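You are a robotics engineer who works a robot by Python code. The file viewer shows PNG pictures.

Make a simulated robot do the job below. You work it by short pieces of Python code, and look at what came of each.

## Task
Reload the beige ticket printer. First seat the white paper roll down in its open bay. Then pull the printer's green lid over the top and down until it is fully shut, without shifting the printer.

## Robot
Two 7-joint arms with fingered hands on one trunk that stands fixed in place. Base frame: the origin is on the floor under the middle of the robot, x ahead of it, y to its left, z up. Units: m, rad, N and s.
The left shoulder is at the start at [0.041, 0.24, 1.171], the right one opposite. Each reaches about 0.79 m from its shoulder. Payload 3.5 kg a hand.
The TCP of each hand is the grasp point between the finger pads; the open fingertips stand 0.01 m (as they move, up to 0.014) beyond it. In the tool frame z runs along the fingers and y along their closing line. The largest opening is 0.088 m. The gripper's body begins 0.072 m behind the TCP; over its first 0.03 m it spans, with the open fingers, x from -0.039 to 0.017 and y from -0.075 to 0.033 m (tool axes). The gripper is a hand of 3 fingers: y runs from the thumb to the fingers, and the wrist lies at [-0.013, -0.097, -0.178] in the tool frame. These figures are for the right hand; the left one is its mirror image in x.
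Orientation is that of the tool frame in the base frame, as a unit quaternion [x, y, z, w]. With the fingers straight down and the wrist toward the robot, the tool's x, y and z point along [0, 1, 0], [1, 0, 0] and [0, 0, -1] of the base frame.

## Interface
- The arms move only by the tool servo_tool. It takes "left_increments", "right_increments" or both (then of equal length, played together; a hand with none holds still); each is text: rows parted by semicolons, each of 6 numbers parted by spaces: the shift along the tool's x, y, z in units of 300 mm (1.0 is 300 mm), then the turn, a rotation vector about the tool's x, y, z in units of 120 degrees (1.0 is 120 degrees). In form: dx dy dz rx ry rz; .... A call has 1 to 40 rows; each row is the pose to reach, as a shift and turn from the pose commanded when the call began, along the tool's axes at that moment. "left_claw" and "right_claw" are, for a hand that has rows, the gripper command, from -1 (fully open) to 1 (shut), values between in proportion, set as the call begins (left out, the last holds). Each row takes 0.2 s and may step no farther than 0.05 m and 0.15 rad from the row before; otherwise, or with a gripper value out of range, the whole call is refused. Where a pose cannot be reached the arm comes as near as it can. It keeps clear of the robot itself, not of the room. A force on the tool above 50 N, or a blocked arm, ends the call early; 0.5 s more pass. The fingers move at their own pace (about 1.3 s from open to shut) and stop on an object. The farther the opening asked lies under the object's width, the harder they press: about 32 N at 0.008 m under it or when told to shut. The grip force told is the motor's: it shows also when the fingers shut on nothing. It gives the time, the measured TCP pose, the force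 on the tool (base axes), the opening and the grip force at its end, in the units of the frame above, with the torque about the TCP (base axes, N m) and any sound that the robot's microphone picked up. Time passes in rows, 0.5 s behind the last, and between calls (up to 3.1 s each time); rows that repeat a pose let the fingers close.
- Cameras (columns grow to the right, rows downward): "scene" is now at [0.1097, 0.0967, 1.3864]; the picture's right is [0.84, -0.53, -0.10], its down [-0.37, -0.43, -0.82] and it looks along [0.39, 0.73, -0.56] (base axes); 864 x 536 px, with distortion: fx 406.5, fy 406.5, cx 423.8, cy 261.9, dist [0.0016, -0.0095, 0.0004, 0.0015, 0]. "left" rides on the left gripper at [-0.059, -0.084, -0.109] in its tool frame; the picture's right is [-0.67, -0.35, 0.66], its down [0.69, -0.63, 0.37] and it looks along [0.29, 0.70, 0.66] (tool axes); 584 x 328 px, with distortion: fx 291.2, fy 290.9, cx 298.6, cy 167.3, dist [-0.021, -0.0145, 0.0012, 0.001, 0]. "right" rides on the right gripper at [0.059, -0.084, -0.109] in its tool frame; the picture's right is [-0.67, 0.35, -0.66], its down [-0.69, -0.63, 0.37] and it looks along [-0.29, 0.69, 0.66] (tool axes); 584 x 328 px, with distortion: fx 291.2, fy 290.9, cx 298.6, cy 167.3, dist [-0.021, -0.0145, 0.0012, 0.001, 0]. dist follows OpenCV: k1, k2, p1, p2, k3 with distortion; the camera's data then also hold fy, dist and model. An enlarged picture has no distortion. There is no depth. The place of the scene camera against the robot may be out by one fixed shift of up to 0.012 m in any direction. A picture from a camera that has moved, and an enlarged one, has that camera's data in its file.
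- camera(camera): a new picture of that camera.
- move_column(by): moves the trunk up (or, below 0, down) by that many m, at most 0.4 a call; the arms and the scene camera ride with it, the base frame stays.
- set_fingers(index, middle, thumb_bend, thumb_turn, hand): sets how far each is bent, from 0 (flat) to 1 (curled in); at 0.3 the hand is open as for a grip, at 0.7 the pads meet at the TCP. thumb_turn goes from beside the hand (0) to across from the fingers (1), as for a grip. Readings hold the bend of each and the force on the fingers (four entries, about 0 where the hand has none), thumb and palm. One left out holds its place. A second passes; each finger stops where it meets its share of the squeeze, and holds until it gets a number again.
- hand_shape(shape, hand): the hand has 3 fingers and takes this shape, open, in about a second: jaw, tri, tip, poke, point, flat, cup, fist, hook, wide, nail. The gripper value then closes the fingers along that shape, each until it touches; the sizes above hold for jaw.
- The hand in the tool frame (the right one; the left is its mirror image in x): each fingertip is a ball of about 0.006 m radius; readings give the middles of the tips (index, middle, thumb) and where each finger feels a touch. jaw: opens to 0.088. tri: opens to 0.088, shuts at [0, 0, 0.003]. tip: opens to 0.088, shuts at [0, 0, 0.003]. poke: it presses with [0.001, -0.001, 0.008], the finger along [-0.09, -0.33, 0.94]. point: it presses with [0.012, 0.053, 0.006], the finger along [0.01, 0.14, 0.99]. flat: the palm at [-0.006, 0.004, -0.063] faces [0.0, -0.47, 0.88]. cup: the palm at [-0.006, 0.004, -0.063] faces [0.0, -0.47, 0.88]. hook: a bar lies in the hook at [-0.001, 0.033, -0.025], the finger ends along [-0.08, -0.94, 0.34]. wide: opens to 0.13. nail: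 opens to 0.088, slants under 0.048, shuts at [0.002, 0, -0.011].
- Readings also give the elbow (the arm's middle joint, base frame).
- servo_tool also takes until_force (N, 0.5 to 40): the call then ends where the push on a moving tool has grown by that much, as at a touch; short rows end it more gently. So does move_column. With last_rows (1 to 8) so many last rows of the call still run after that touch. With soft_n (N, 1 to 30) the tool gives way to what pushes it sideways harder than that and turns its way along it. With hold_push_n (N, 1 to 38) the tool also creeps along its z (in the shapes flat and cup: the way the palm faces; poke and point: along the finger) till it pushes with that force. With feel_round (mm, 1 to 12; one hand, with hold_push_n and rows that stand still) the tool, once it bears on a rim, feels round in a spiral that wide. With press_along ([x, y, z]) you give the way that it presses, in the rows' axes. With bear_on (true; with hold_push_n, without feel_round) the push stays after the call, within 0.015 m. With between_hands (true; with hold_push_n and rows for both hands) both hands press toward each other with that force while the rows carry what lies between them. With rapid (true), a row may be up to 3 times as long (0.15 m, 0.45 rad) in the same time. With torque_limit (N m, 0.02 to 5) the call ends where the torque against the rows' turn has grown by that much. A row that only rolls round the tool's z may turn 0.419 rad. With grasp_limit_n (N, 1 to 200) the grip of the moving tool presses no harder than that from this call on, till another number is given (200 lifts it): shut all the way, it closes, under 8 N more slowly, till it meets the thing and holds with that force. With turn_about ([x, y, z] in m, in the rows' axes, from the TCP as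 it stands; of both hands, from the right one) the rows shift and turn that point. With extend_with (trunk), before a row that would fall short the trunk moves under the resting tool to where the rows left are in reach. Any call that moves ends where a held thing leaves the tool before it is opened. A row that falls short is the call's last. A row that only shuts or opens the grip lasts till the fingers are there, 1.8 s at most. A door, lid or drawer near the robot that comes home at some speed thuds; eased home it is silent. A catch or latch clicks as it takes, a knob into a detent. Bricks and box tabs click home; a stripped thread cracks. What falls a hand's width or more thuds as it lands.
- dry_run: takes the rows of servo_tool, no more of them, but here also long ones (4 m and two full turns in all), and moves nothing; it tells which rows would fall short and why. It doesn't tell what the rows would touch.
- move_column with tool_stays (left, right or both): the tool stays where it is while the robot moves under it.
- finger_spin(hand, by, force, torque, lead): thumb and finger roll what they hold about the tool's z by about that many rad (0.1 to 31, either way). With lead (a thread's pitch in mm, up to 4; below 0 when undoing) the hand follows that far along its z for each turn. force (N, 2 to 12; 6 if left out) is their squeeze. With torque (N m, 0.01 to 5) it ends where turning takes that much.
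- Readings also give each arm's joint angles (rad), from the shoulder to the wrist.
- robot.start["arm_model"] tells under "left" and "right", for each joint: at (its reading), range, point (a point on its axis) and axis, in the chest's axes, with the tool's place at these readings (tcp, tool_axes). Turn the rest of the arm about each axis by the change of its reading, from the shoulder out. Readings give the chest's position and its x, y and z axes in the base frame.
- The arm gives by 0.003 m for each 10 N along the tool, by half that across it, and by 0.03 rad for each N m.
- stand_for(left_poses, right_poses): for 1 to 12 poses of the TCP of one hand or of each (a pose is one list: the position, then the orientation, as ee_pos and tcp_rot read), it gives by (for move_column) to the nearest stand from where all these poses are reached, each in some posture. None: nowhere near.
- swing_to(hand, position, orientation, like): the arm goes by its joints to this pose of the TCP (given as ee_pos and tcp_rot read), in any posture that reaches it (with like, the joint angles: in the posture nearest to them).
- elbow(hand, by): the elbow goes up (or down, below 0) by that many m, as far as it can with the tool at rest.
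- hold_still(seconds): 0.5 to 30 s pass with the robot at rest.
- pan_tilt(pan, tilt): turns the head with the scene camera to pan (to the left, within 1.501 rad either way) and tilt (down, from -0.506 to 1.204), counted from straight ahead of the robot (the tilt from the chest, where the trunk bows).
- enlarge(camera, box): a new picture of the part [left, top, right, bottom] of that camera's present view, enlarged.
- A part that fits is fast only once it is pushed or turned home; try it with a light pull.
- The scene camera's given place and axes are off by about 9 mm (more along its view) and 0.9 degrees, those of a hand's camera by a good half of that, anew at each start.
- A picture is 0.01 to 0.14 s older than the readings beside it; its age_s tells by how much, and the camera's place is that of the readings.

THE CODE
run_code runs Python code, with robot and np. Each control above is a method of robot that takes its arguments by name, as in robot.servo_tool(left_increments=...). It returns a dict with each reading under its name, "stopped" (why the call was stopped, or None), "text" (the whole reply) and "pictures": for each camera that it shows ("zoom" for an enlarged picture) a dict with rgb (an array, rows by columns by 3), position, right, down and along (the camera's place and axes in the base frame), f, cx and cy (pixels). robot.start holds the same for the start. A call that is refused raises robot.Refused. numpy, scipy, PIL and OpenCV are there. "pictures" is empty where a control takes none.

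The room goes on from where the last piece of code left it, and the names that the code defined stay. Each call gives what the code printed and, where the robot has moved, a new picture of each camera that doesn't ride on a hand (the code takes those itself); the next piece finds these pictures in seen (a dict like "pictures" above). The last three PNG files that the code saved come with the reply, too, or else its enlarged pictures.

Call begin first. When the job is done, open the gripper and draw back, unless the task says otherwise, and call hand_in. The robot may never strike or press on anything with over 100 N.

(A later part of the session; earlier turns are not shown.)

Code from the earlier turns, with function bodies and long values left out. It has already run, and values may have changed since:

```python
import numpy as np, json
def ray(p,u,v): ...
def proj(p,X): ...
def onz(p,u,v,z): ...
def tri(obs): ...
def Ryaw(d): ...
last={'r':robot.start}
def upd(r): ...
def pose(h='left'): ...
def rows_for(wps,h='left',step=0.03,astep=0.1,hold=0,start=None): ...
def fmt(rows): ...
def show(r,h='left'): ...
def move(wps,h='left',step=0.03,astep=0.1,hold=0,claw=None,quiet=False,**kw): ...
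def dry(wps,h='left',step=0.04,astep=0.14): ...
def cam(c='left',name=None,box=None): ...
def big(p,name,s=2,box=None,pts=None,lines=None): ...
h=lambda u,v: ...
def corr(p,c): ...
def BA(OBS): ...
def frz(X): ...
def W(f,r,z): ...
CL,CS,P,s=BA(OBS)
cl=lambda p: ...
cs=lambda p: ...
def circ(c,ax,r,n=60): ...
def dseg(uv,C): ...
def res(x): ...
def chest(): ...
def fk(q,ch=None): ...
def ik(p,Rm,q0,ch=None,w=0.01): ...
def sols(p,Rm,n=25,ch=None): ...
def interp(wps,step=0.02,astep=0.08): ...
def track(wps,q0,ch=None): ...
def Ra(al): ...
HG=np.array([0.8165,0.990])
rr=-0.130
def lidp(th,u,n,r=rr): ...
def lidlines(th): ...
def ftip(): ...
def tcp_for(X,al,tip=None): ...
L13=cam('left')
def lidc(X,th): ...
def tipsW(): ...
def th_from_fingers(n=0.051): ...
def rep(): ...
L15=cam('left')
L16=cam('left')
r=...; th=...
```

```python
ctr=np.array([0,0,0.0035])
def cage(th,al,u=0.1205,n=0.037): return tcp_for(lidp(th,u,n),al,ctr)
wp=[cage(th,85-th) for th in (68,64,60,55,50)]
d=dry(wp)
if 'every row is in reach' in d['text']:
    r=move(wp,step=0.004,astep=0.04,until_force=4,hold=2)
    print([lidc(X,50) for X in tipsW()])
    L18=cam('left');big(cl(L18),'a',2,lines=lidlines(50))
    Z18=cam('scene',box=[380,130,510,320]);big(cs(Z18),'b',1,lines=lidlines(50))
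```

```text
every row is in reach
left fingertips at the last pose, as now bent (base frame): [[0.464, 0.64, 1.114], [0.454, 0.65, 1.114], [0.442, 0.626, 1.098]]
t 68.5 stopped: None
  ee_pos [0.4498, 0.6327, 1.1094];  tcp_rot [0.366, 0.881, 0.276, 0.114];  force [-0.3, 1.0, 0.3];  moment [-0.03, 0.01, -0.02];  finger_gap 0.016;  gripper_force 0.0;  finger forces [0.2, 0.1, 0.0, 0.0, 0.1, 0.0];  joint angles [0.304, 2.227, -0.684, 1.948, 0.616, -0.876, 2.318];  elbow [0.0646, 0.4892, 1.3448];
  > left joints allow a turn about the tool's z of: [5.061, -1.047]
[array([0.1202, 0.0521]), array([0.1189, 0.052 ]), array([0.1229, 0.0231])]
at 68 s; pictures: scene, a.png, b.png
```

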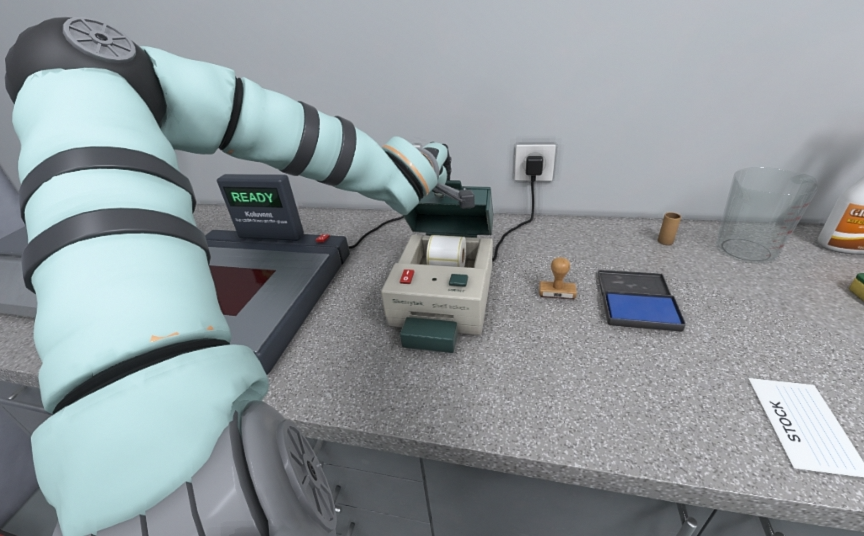

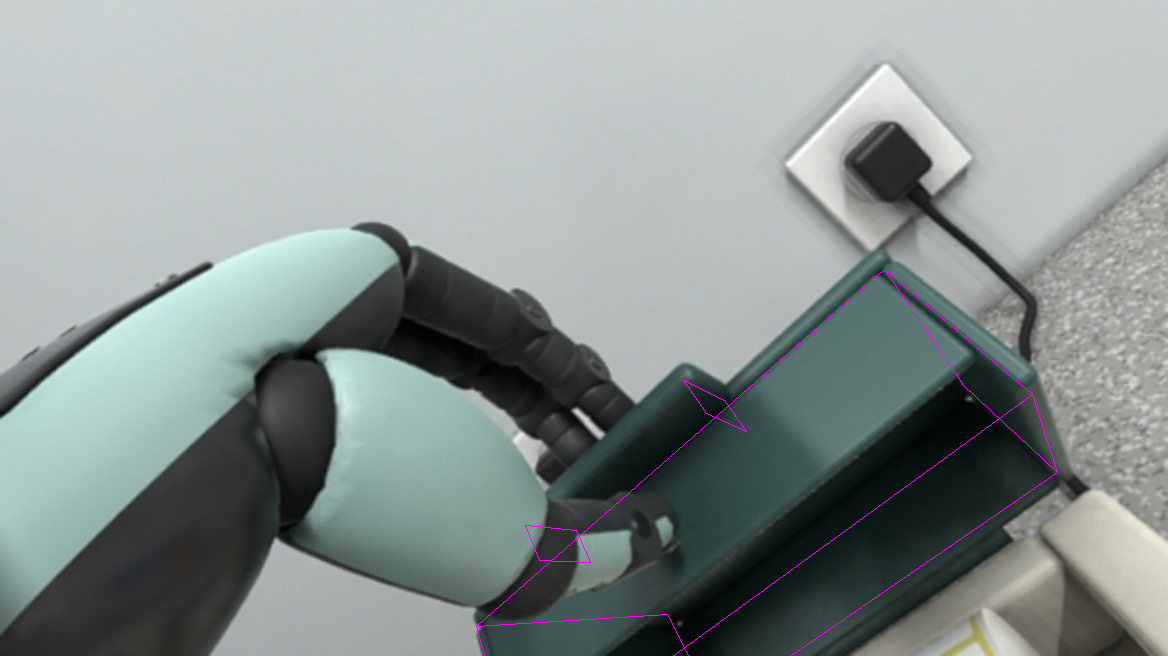

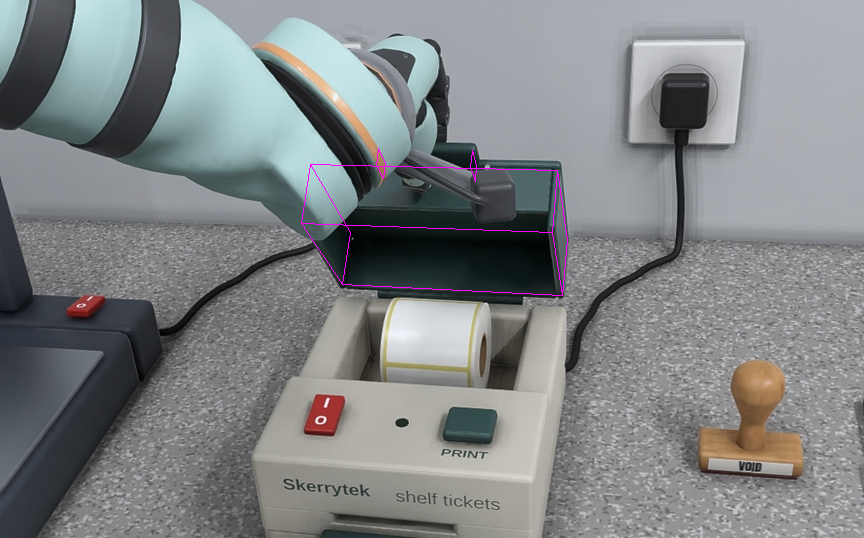

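```python
wp=[cage(th,al,u=0.1215) for th,al in ((45,39),(40,43),(34,46),(28,48))]
d=dry(wp)
if 'every row is in reach' in d['text']:
    r=move(wp,step=0.004,astep=0.04,until_force=4,hold=2)
    print([lidc(X,28) for X in tipsW()],frz(pose()[0]))
    L19=cam('left');big(cl(L19),'a',2,lines=lidlines(28))
    Z19=cam('scene',box=[370,160,520,350]);big(cs(Z19),'b',1)
```

```text
every row is in reach
left fingertips at the last pose, as now bent (base frame): [[0.432, 0.609, 1.091], [0.423, 0.62, 1.09], [0.415, 0.599, 1.068]]
t 72.4 stopped: None
  ee_pos [0.4197, 0.6034, 1.0814];  tcp_rot [0.35, 0.843, 0.376, 0.159];  force [-0.5, -0.2, 0.8];  moment [-0.01, -0.01, -0.01];  finger_gap 0.016;  gripper_force 0.2;  finger forces [0.0, 0.1, 0.0, 0.0, 0.0, 0.0];  joint angles [0.356, 2.155, -0.88, 2.18, 0.318, -1.367, 2.784];  elbow [0.0604, 0.5021, 1.3258];
  > left joints allow a turn about the tool's z of: [1.396, -0.349]
[array([0.1189, 0.0508]), array([0.1176, 0.0504]), array([0.1259, 0.0224])] [ 0.7234 -0.1299  1.0814]
at 72 s; pictures: scene, a.png, b.png
```

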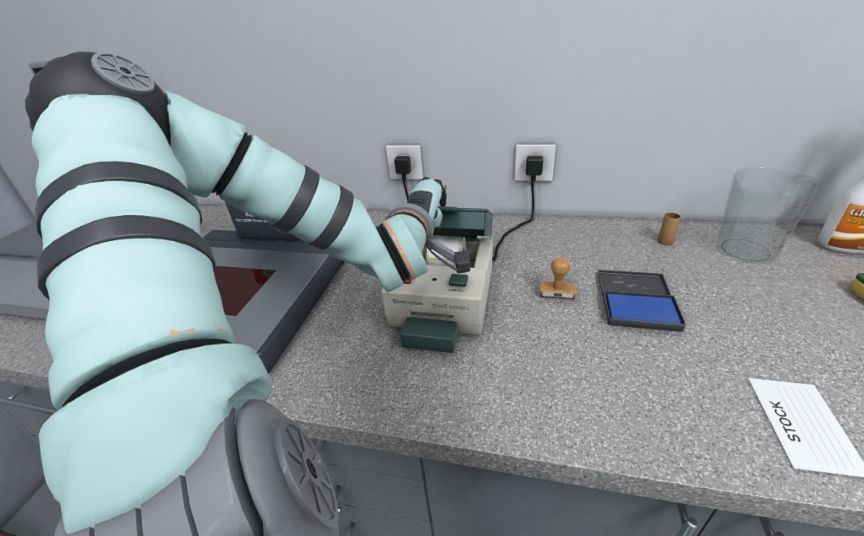

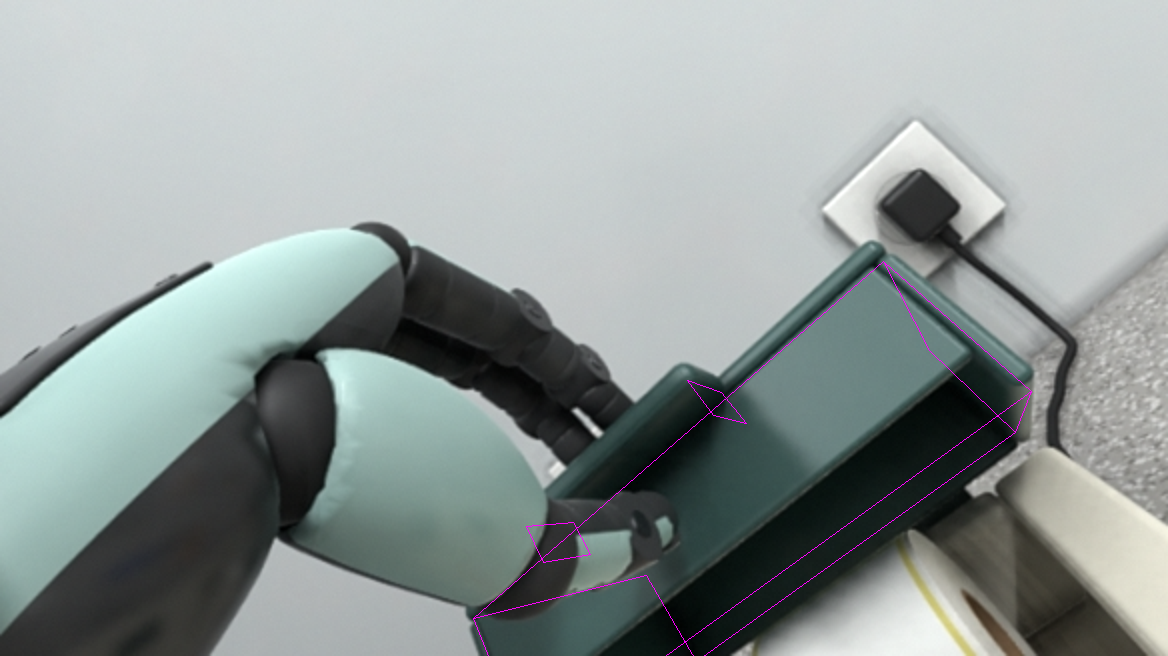

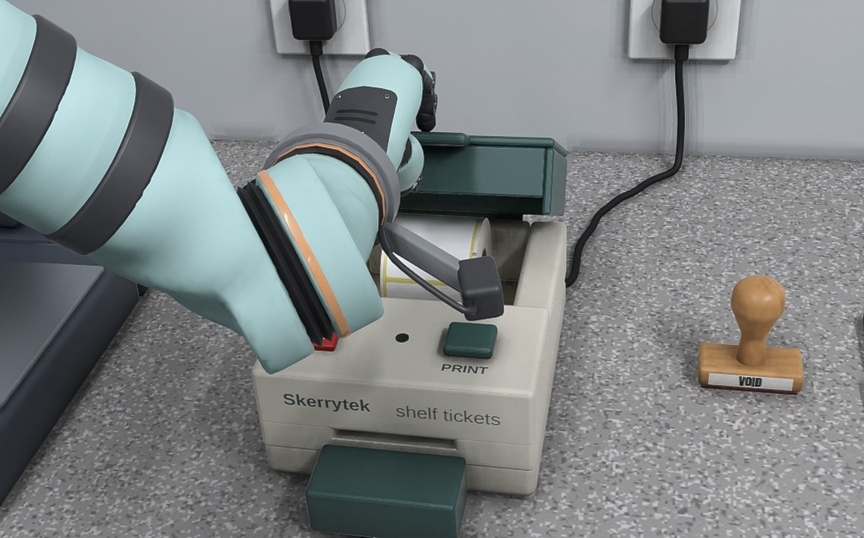

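```python
r=move([cage(28,48,u=0.1215,n=0.040),cage(28,48,u=0.16,n=0.042)],step=0.005,until_force=4,hold=3)
L20=cam('left');big(cl(L20),'a',2,lines=lidlines(28))
Z20=cam('scene',box=[370,160,520,350]);big(cs(Z20),'b',1)
```

```text
t 74.9 stopped: None
  ee_pos [0.3966, 0.5816, 1.1056];  tcp_rot [0.348, 0.844, 0.378, 0.154];  force [-0.3, -0.9, -0.6];  moment [-0.03, -0.03, 0.01];  finger_gap 0.016;  gripper_force 0.1;  finger forces [0.1, 0.0, 0.1, 0.0, 0.1, 0.0];  joint angles [0.396, 2.283, -0.902, 2.316, 0.393, -1.408, 2.819];  elbow [0.0458, 0.4807, 1.3548];
  > left joints allow a turn about the tool's z of: [1.396, -0.349]
at 75 s; pictures: scene, a.png, b.png
```

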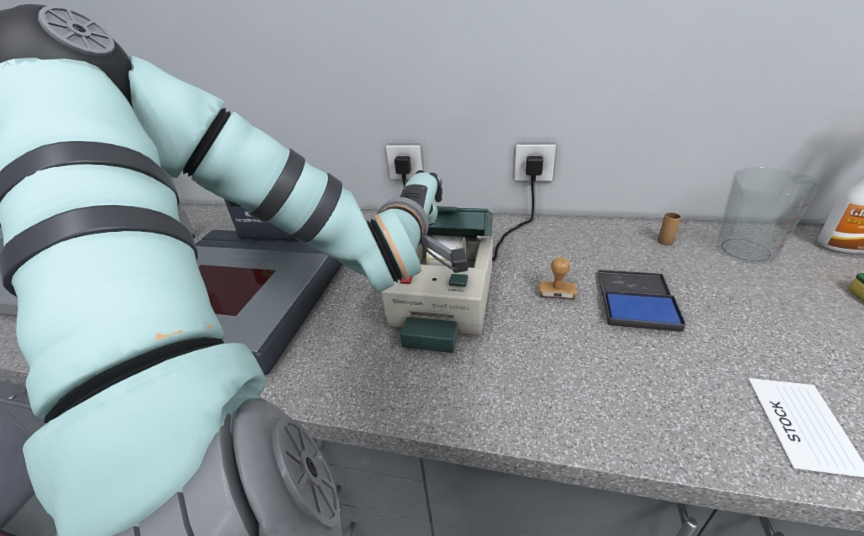

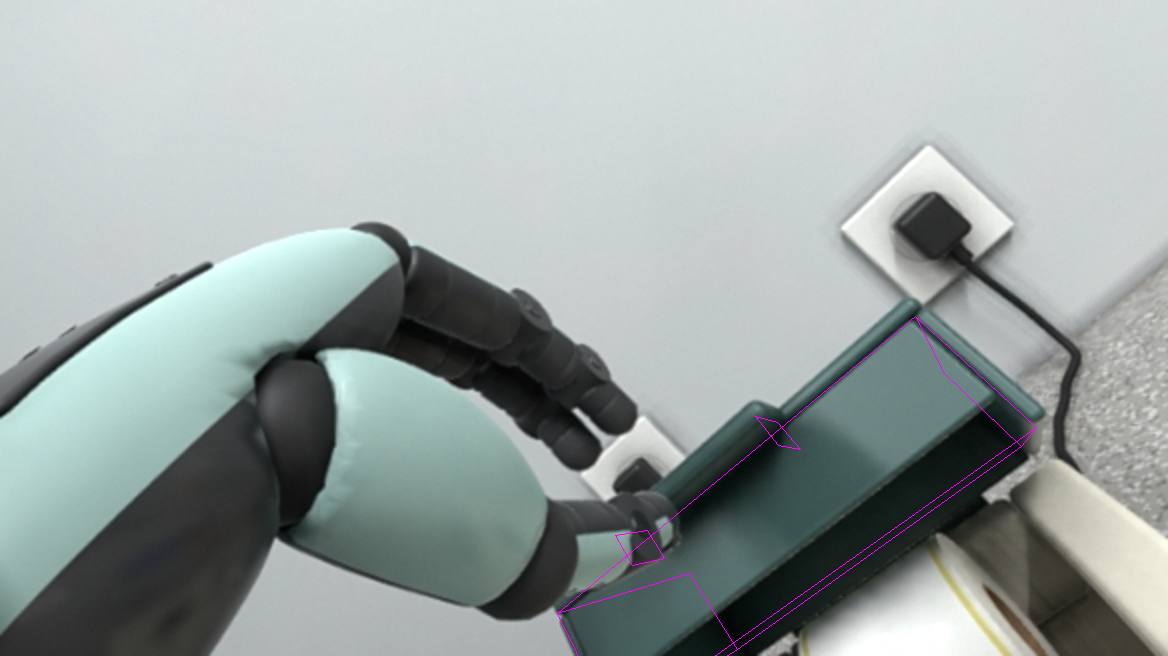

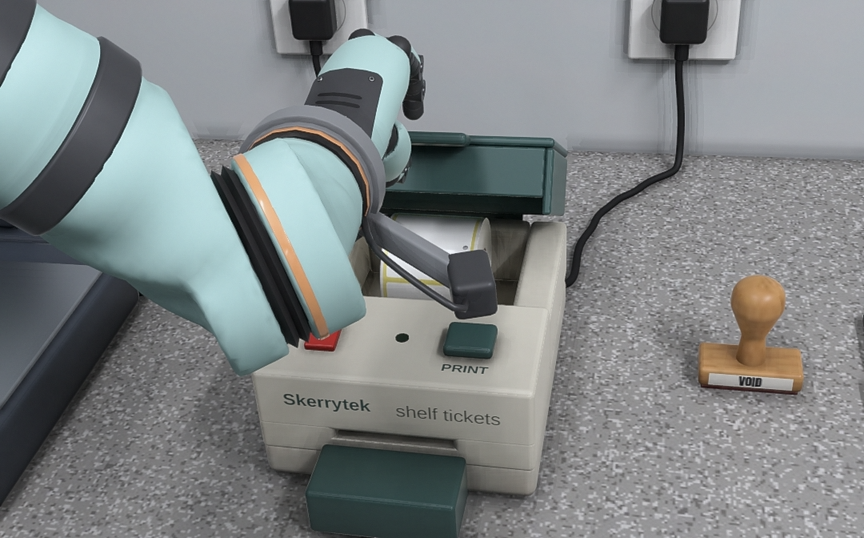

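```python
thumb=np.array([0,-0.007,0.003])
wp=[(W(0.70,rr,1.135),Ra(35)),tcp_for(lidp(29,0.10,0.075),0,thumb)]
wp2=[tcp_for(lidp(th,0.10,0.050),0,thumb) for th in (30,25,20,15,10,6)]
d=dry(wp+wp2)
if 'every row is in reach' in d['text']:
    r=move(wp,step=0.015,astep=0.07,hold=2,claw=1,grasp_limit_n=15)
    print(r['left_fingertips'])
    r=move(wp2,step=0.004,until_force=5,hold=2)
    print([lidc(X,6) for X in tipsW()],frz(pose()[0]))
    L21=cam('left');big(cl(L21),'a',2,lines=lidlines(6))
    Z21=cam('scene',box=[370,160,520,350]);big(cs(Z21),'b',1)
```

```text
every row is in reach
left fingertips at the last pose, as now bent (base frame): [[0.44, 0.615, 1.049], [0.43, 0.625, 1.048], [0.415, 0.598, 1.049]]
t 79.1 stopped: None
  ee_pos [0.4553, 0.6391, 1.1055];  tcp_rot [0.381, 0.925, -0.001, 0.0];  force [0.3, 0.1, 0.0];  moment [0.02, -0.02, 0.02];  finger_gap 0.0;  gripper_force 14.7;  finger forces [0.0, 0.0, 0.0, 0.0, 0.1, 0.0];  joint angles [-0.279, 2.11, 0.129, 1.374, 1.979, -1.056, 1.072];  elbow [0.1014, 0.5002, 1.3186];
  > left joints allow a turn about the tool's z of: [0.873, -1.222]
[[-0.0013, 0.0032, 0.0036], [0.0082, 0.0013, 0.0017], [0.001, -0.0037, 0.0016]]
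t 84.3 stopped: None
  ee_pos [0.4237, 0.6073, 1.0542];  tcp_rot [0.381, 0.925, -0.001, 0.0];  force [-0.5, 0.0, -0.3];  moment [0.0, 0.01, -0.01];  finger_gap 0.0;  gripper_force 14.9;  finger forces [0.0, 0.0, 0.0, 0.0, 0.1, 0.0];  joint angles [-0.229, 1.691, 0.391, 1.67, 1.604, -1.436, 1.361];  elbow [0.0602, 0.5412, 1.2165];
  > left joints allow a turn about the tool's z of: [2.094, -1.745]
[array([0.0901, 0.0515]), array([0.0923, 0.0531]), array([0.0972, 0.0527])] [ 0.729  -0.1298  1.0542]
at 84 s; pictures: scene, a.png, b.png
```

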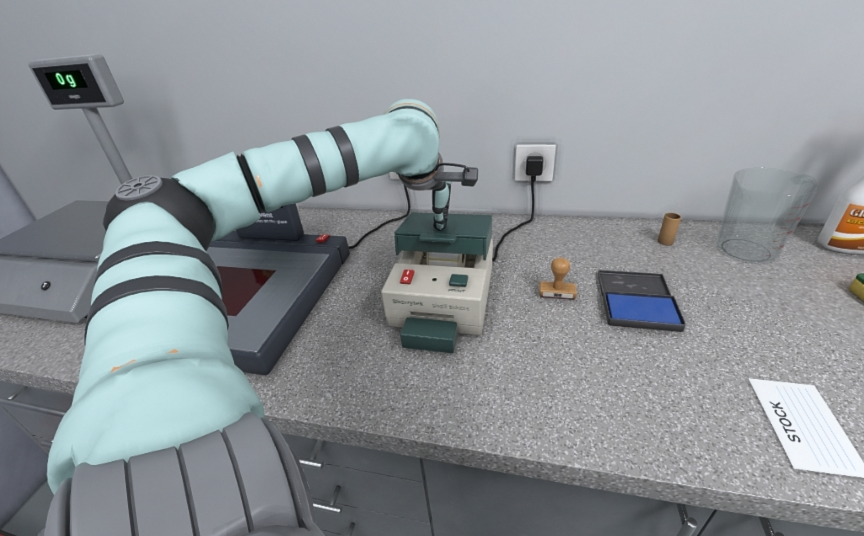

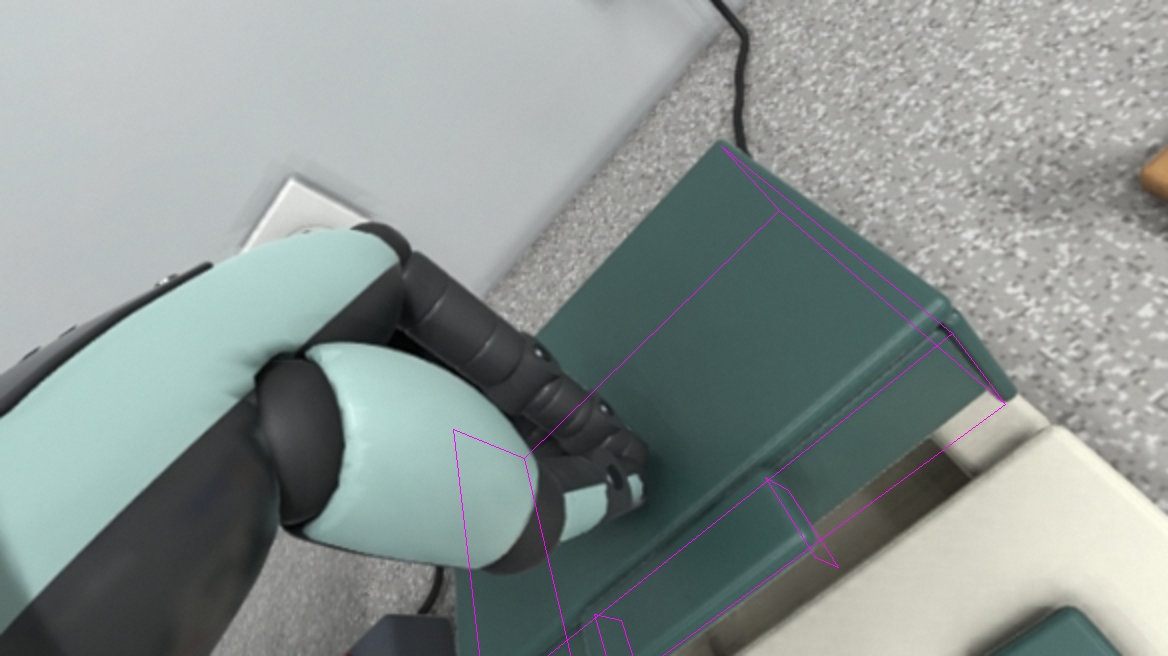

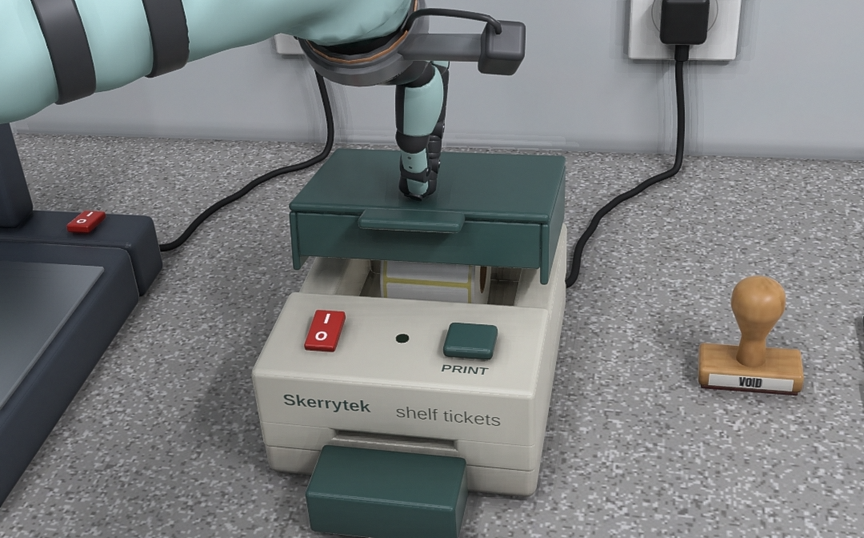

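```python
r=move([(W(0.7255,rr,1.044),Ra(0)),(W(0.723,rr,1.026),Ra(0))],step=0.001,until_force=8)
print(frz(pose()[0]),r['left_fingertips'])
L22=cam('left');big(cl(L22),'a',2,lines=lidlines(0))
Z22=cam('scene',box=[370,190,520,350]);big(cs(Z22),'b',1)
```

```text
t 89.5 stopped: stopped in row 23 (left hand): the force on the tool changed by as much as was asked; the commanded pose now lies on the row's line, as far along as the tool got
  ee_pos [0.421, 0.6044, 1.037];  tcp_rot [0.386, 0.923, 0.001, 0.002];  force [0.5, 0.6, 0.5];  moment [0.01, -0.02, -0.04];  finger_gap 0.0;  gripper_force 15.4;  finger forces [0.0, 0.0, 0.0, 0.0, 0.1, 0.0];  joint angles [-0.248, 1.653, 0.389, 1.702, 1.553, -1.415, 1.367];  elbow [0.0563, 0.5411, 1.2078];
  > left joints allow a turn about the tool's z of: [2.094, -1.745]
  > heard: click
  > stopped in row 23 (left hand): the force on the tool changed by as much as was asked; the commanded pose now lies on the row's line, as far along as the tool got
[ 0.7251 -0.1297  1.037 ] [[-0.0017, 0.0027, 0.0035], [0.0082, 0.0013, 0.0017], [0.0006, -0.0032, 0.0022]]
at 89 s; pictures: scene, a.png, b.png
```

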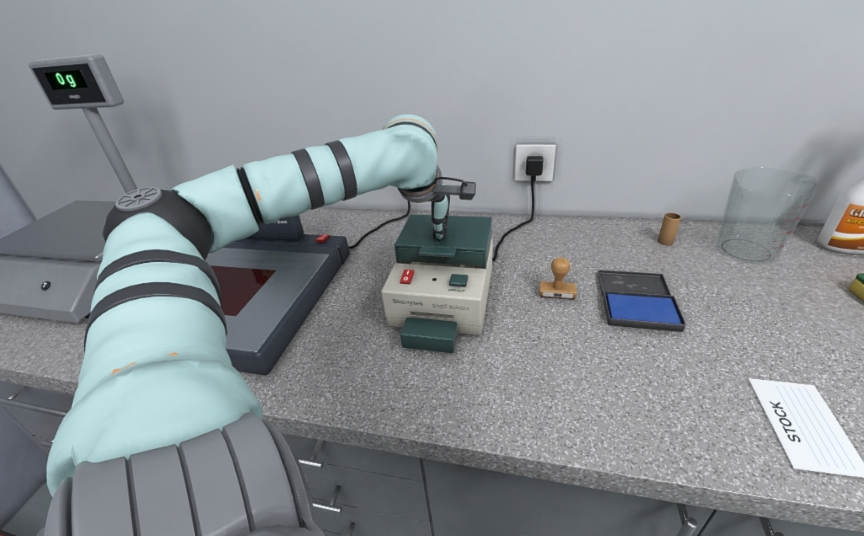

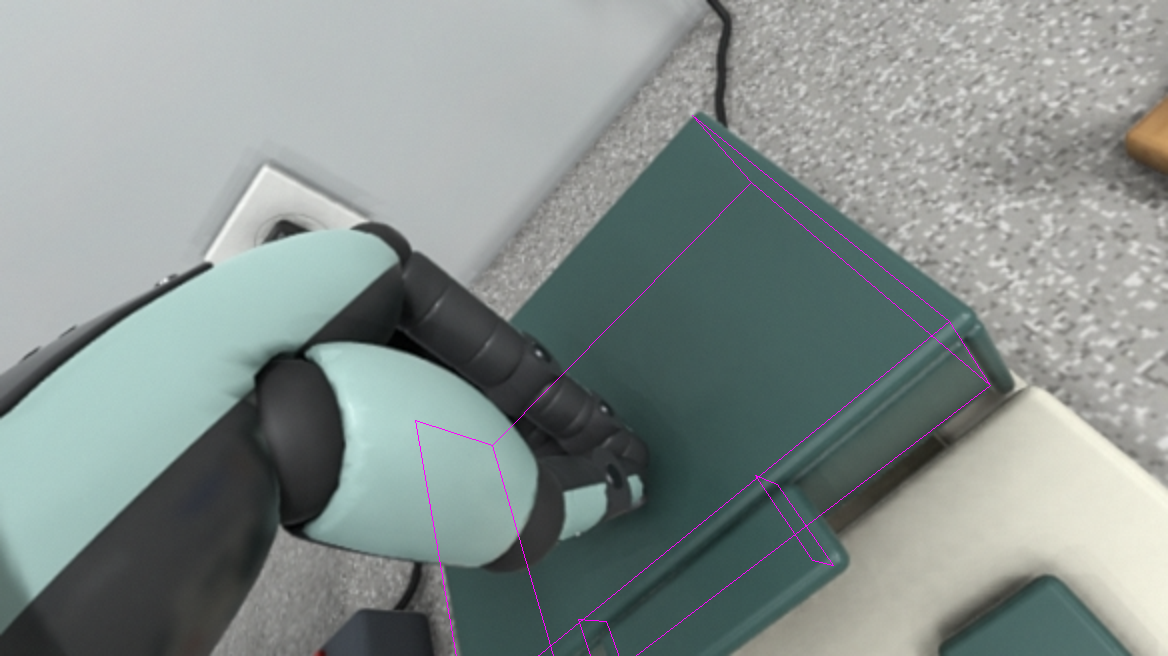

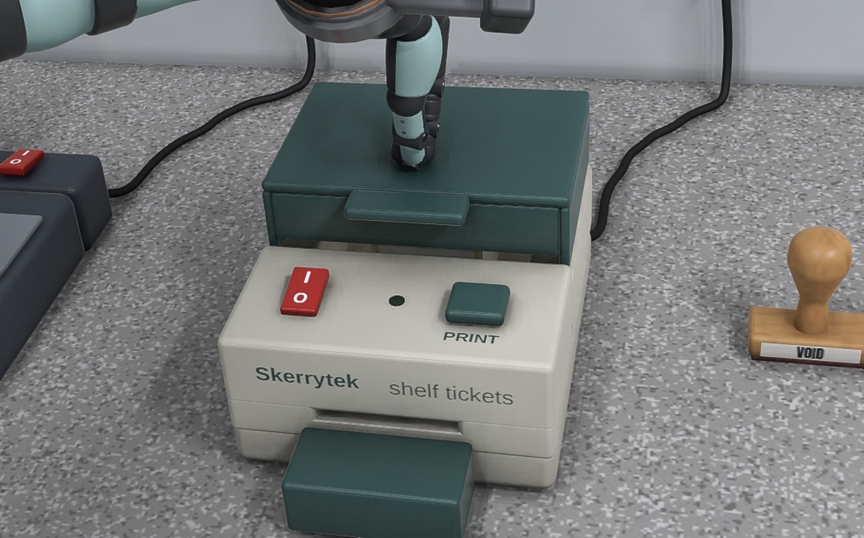

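```python
p,Rm=pose()
r=move([(p+[0,0,-0.008],Rm)],step=0.0005,until_force=14)
print(frz(pose()[0]))
Z23=cam('scene',box=[370,190,520,350])
p,Rm=pose()
r=move([(p+[0,0,0.02],Rm),(p+[0,0,0.07],Rm)],step=0.01,hold=2)
Z24=cam('scene','a',box=[370,190,520,350])
L24=cam('left');big(cl(L24),'b',2,lines=lidlines(0),pts=[P['led'],P['print'],P['O']])
```

```text
t 93.2 stopped: stopped in row 16 (left hand): the force on the tool changed by as much as was asked; the commanded pose now lies on the row's line, as far along as the tool got
  ee_pos [0.4211, 0.6048, 1.0361];  tcp_rot [0.386, 0.922, 0.005, 0.004];  force [0.4, 0.2, 2.8];  moment [-0.02, -0.06, -0.03];  finger_gap 0.0;  gripper_force 14.9;  finger forces [0.0, 0.1, 0.0, 0.0, 0.0, 0.0];  joint angles [-0.248, 1.648, 0.389, 1.703, 1.543, -1.408, 1.367];  elbow [0.0526, 0.5435, 1.2028];
  > left joints allow a turn about the tool's z of: [2.094, -1.745]
  > stopped in row 16 (left hand): the force on the tool changed by as much as was asked; the commanded pose now lies on the row's line, as far along as the tool got
[ 0.7254 -0.1299  1.0361]
t 95.8 stopped: None
  ee_pos [0.4225, 0.6036, 1.1064];  tcp_rot [0.387, 0.922, 0.004, 0.0];  force [-0.1, -0.3, -0.6];  moment [0.03, -0.01, 0.03];  finger_gap 0.0;  gripper_force 15.0;  finger forces [0.1, 0.0, 0.0, 0.0, 0.0, 0.0];  joint angles [-0.236, 1.716, 0.539, 1.644, 1.712, -1.587, 1.346];  elbow [0.0578, 0.5366, 1.2274];
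  > left joints allow a turn about the tool's z of: [1.92, -1.745]
at 96 s; pictures: scene, a.png, b.png
```

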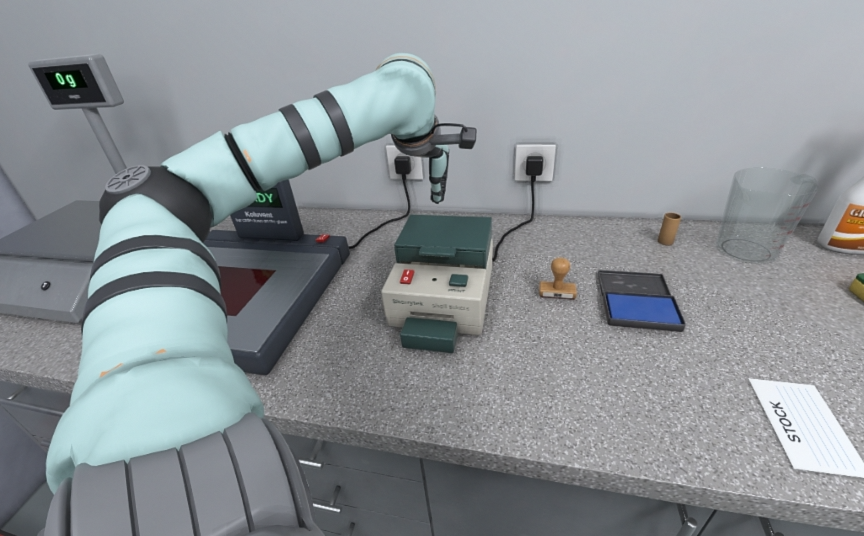

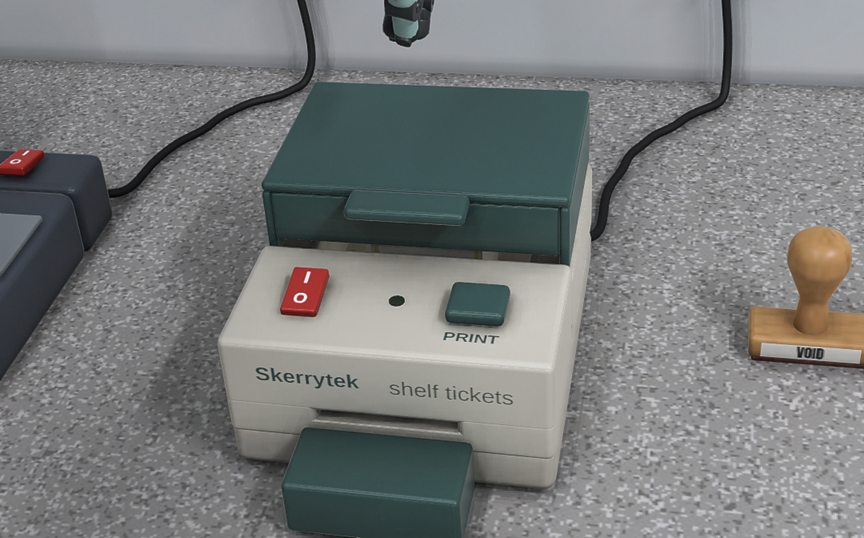

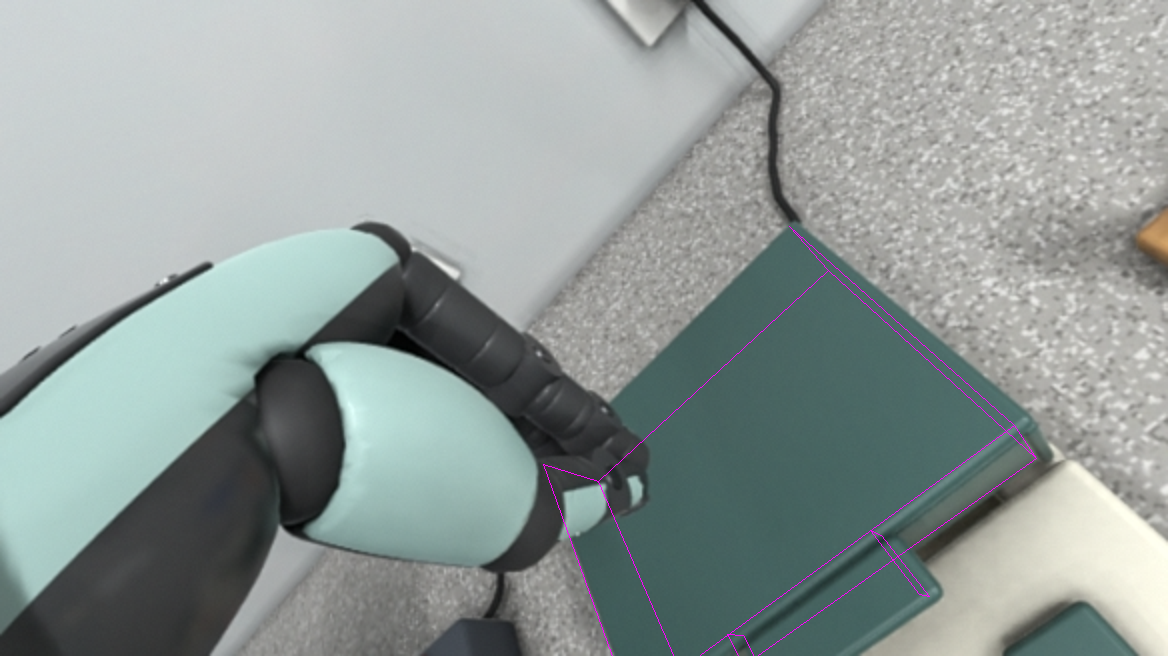

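```python
wp=[(W(0.70,rr,1.17),Ra(0)),(W(0.72,-0.25,1.17),Ryaw(-15))]
d=dry(wp)
if 'every row is in reach' in d['text']:
    r=move(wp,step=0.02,astep=0.08,hold=2,claw=-1,grasp_limit_n=200)
    L25=cam('left');big(cl(L25),'a',2,pts=[P['led'],P['print'],P['O']])
    uv=proj(cl(L25),W(0.755,-0.205,1.0))[0];print(uv)
    u0=int(np.clip(uv[0]-100,0,384));v0=int(np.clip(uv[1]-60,0,208))
    L25z=cam('left','b',[u0,v0,u0+200,v0+120])
Z25=cam('scene',box=[370,190,520,360]);big(cs(Z25),'c',1,pts=[P['led'],P['print'],P['O'],P['MR'],P['ML'],P['trayFR'],P['knob']])
```

```text
every row is in reach
left fingertips at the last pose, as now bent (base frame): [[0.333, 0.685, 1.166], [0.335, 0.695, 1.167], [0.329, 0.689, 1.167]]
t 100.0 stopped: None
  ee_pos [0.331, 0.6885, 1.1694];  tcp_rot [0.793, 0.61, 0.0, 0.003];  force [0.2, -0.5, 0.3];  moment [0.01, -0.02, -0.03];  finger_gap 0.083;  gripper_force 0.1;  finger forces [0.0, 0.1, 0.1, 0.0, 0.0, 0.0];  joint angles [0.103, 1.593, 0.752, 0.944, 2.396, -2.173, -0.021];  elbow [0.076, 0.5427, 1.2005];
  > left joints allow a turn about the tool's z of: [0.175, -2.967]
[392.4155 231.9989]
at 100 s; pictures: scene, a.png, b.png, c.png
```

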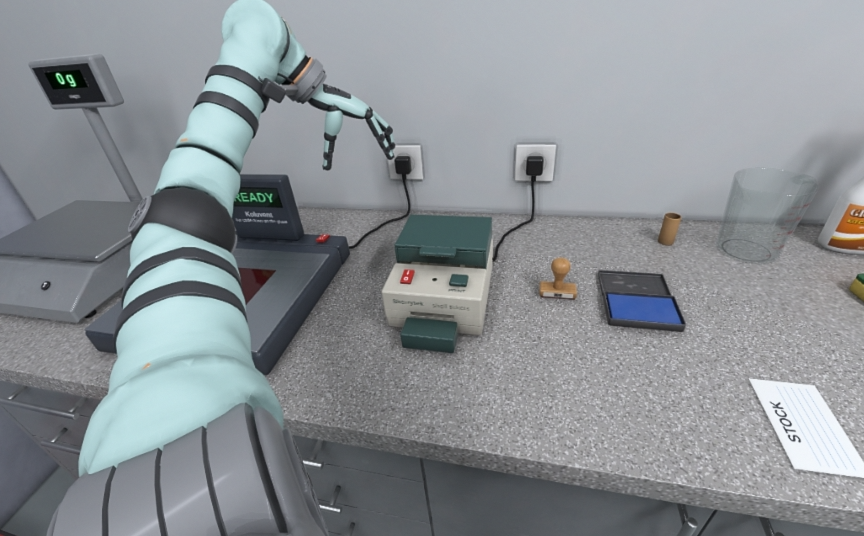

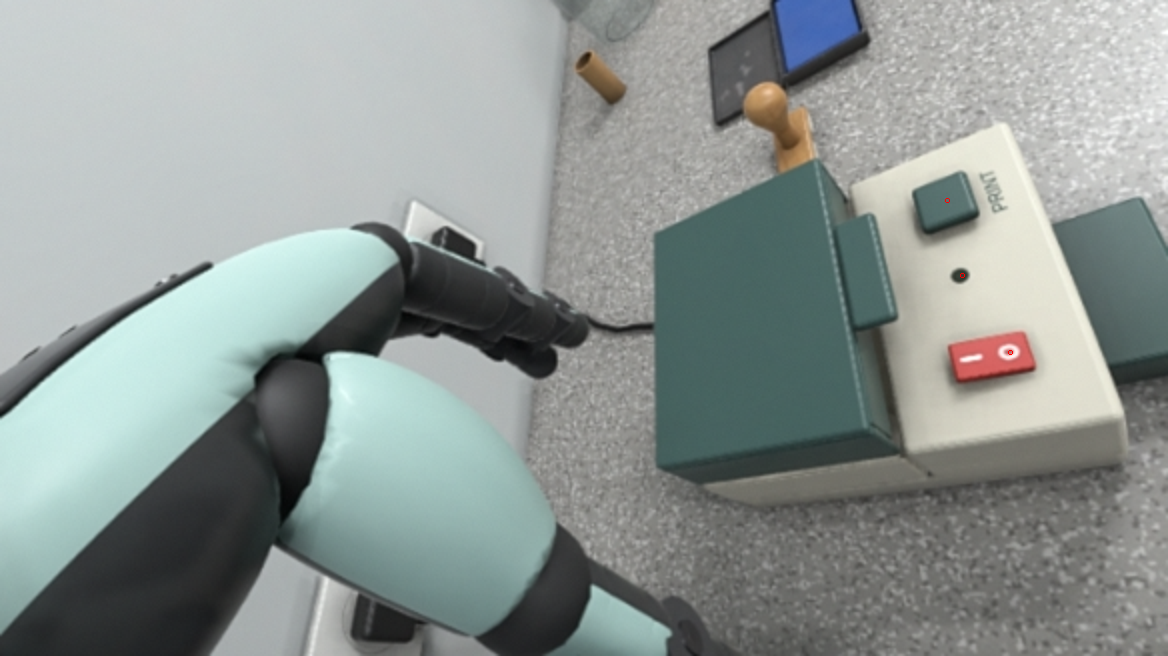

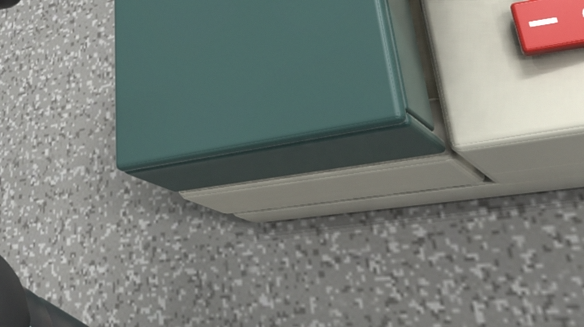

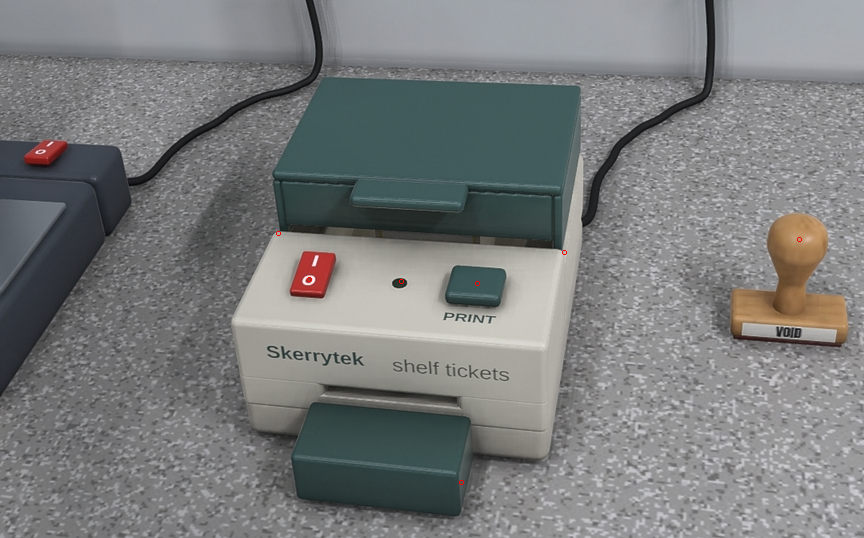

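```python
wp=[([0.32,0.45,1.27],Ryaw(0))]
d=dry(wp)
if 'every row is in reach' in d['text']:
    r=move(wp,step=0.025,hold=2)
Z26=cam('scene','a',box=[350,150,700,370])
```

```text
every row is in reach
left fingertips at the last pose, as now bent (base frame): [[0.37, 0.444, 1.267], [0.371, 0.458, 1.266], [0.271, 0.448, 1.269]]
t 102.8 stopped: None
  ee_pos [0.3207, 0.4488, 1.2696];  tcp_rot [0.707, 0.707, -0.001, 0.0];  force [0.7, -0.7, 0.4];  moment [-0.03, -0.02, 0.01];  finger_gap 0.083;  gripper_force 0.1;  finger forces [0.1, 0.0, 0.0, 0.1, 0.0, 0.0];  joint angles [-0.339, 1.691, 1.323, 1.868, 2.541, -2.187, 1.145];  elbow [0.041, 0.536, 1.2408];
  > left joints allow a turn about the tool's z of: [0.524, -0.873]
at 103 s; pictures: scene, a.png
```

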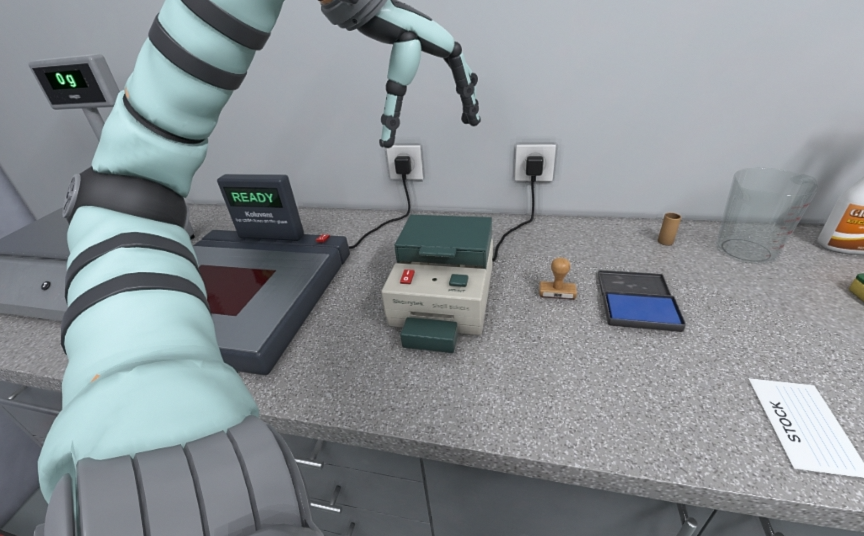

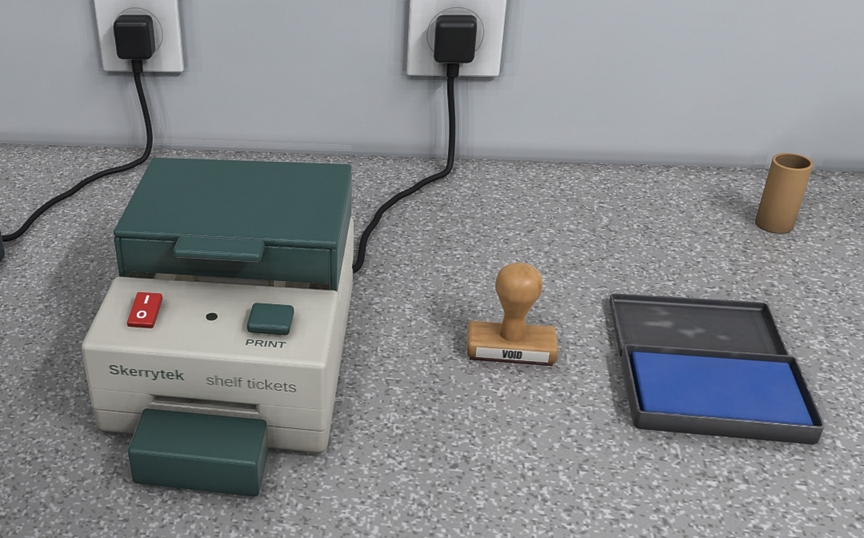

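Request:
hand_in()

```text
Handed in.
```

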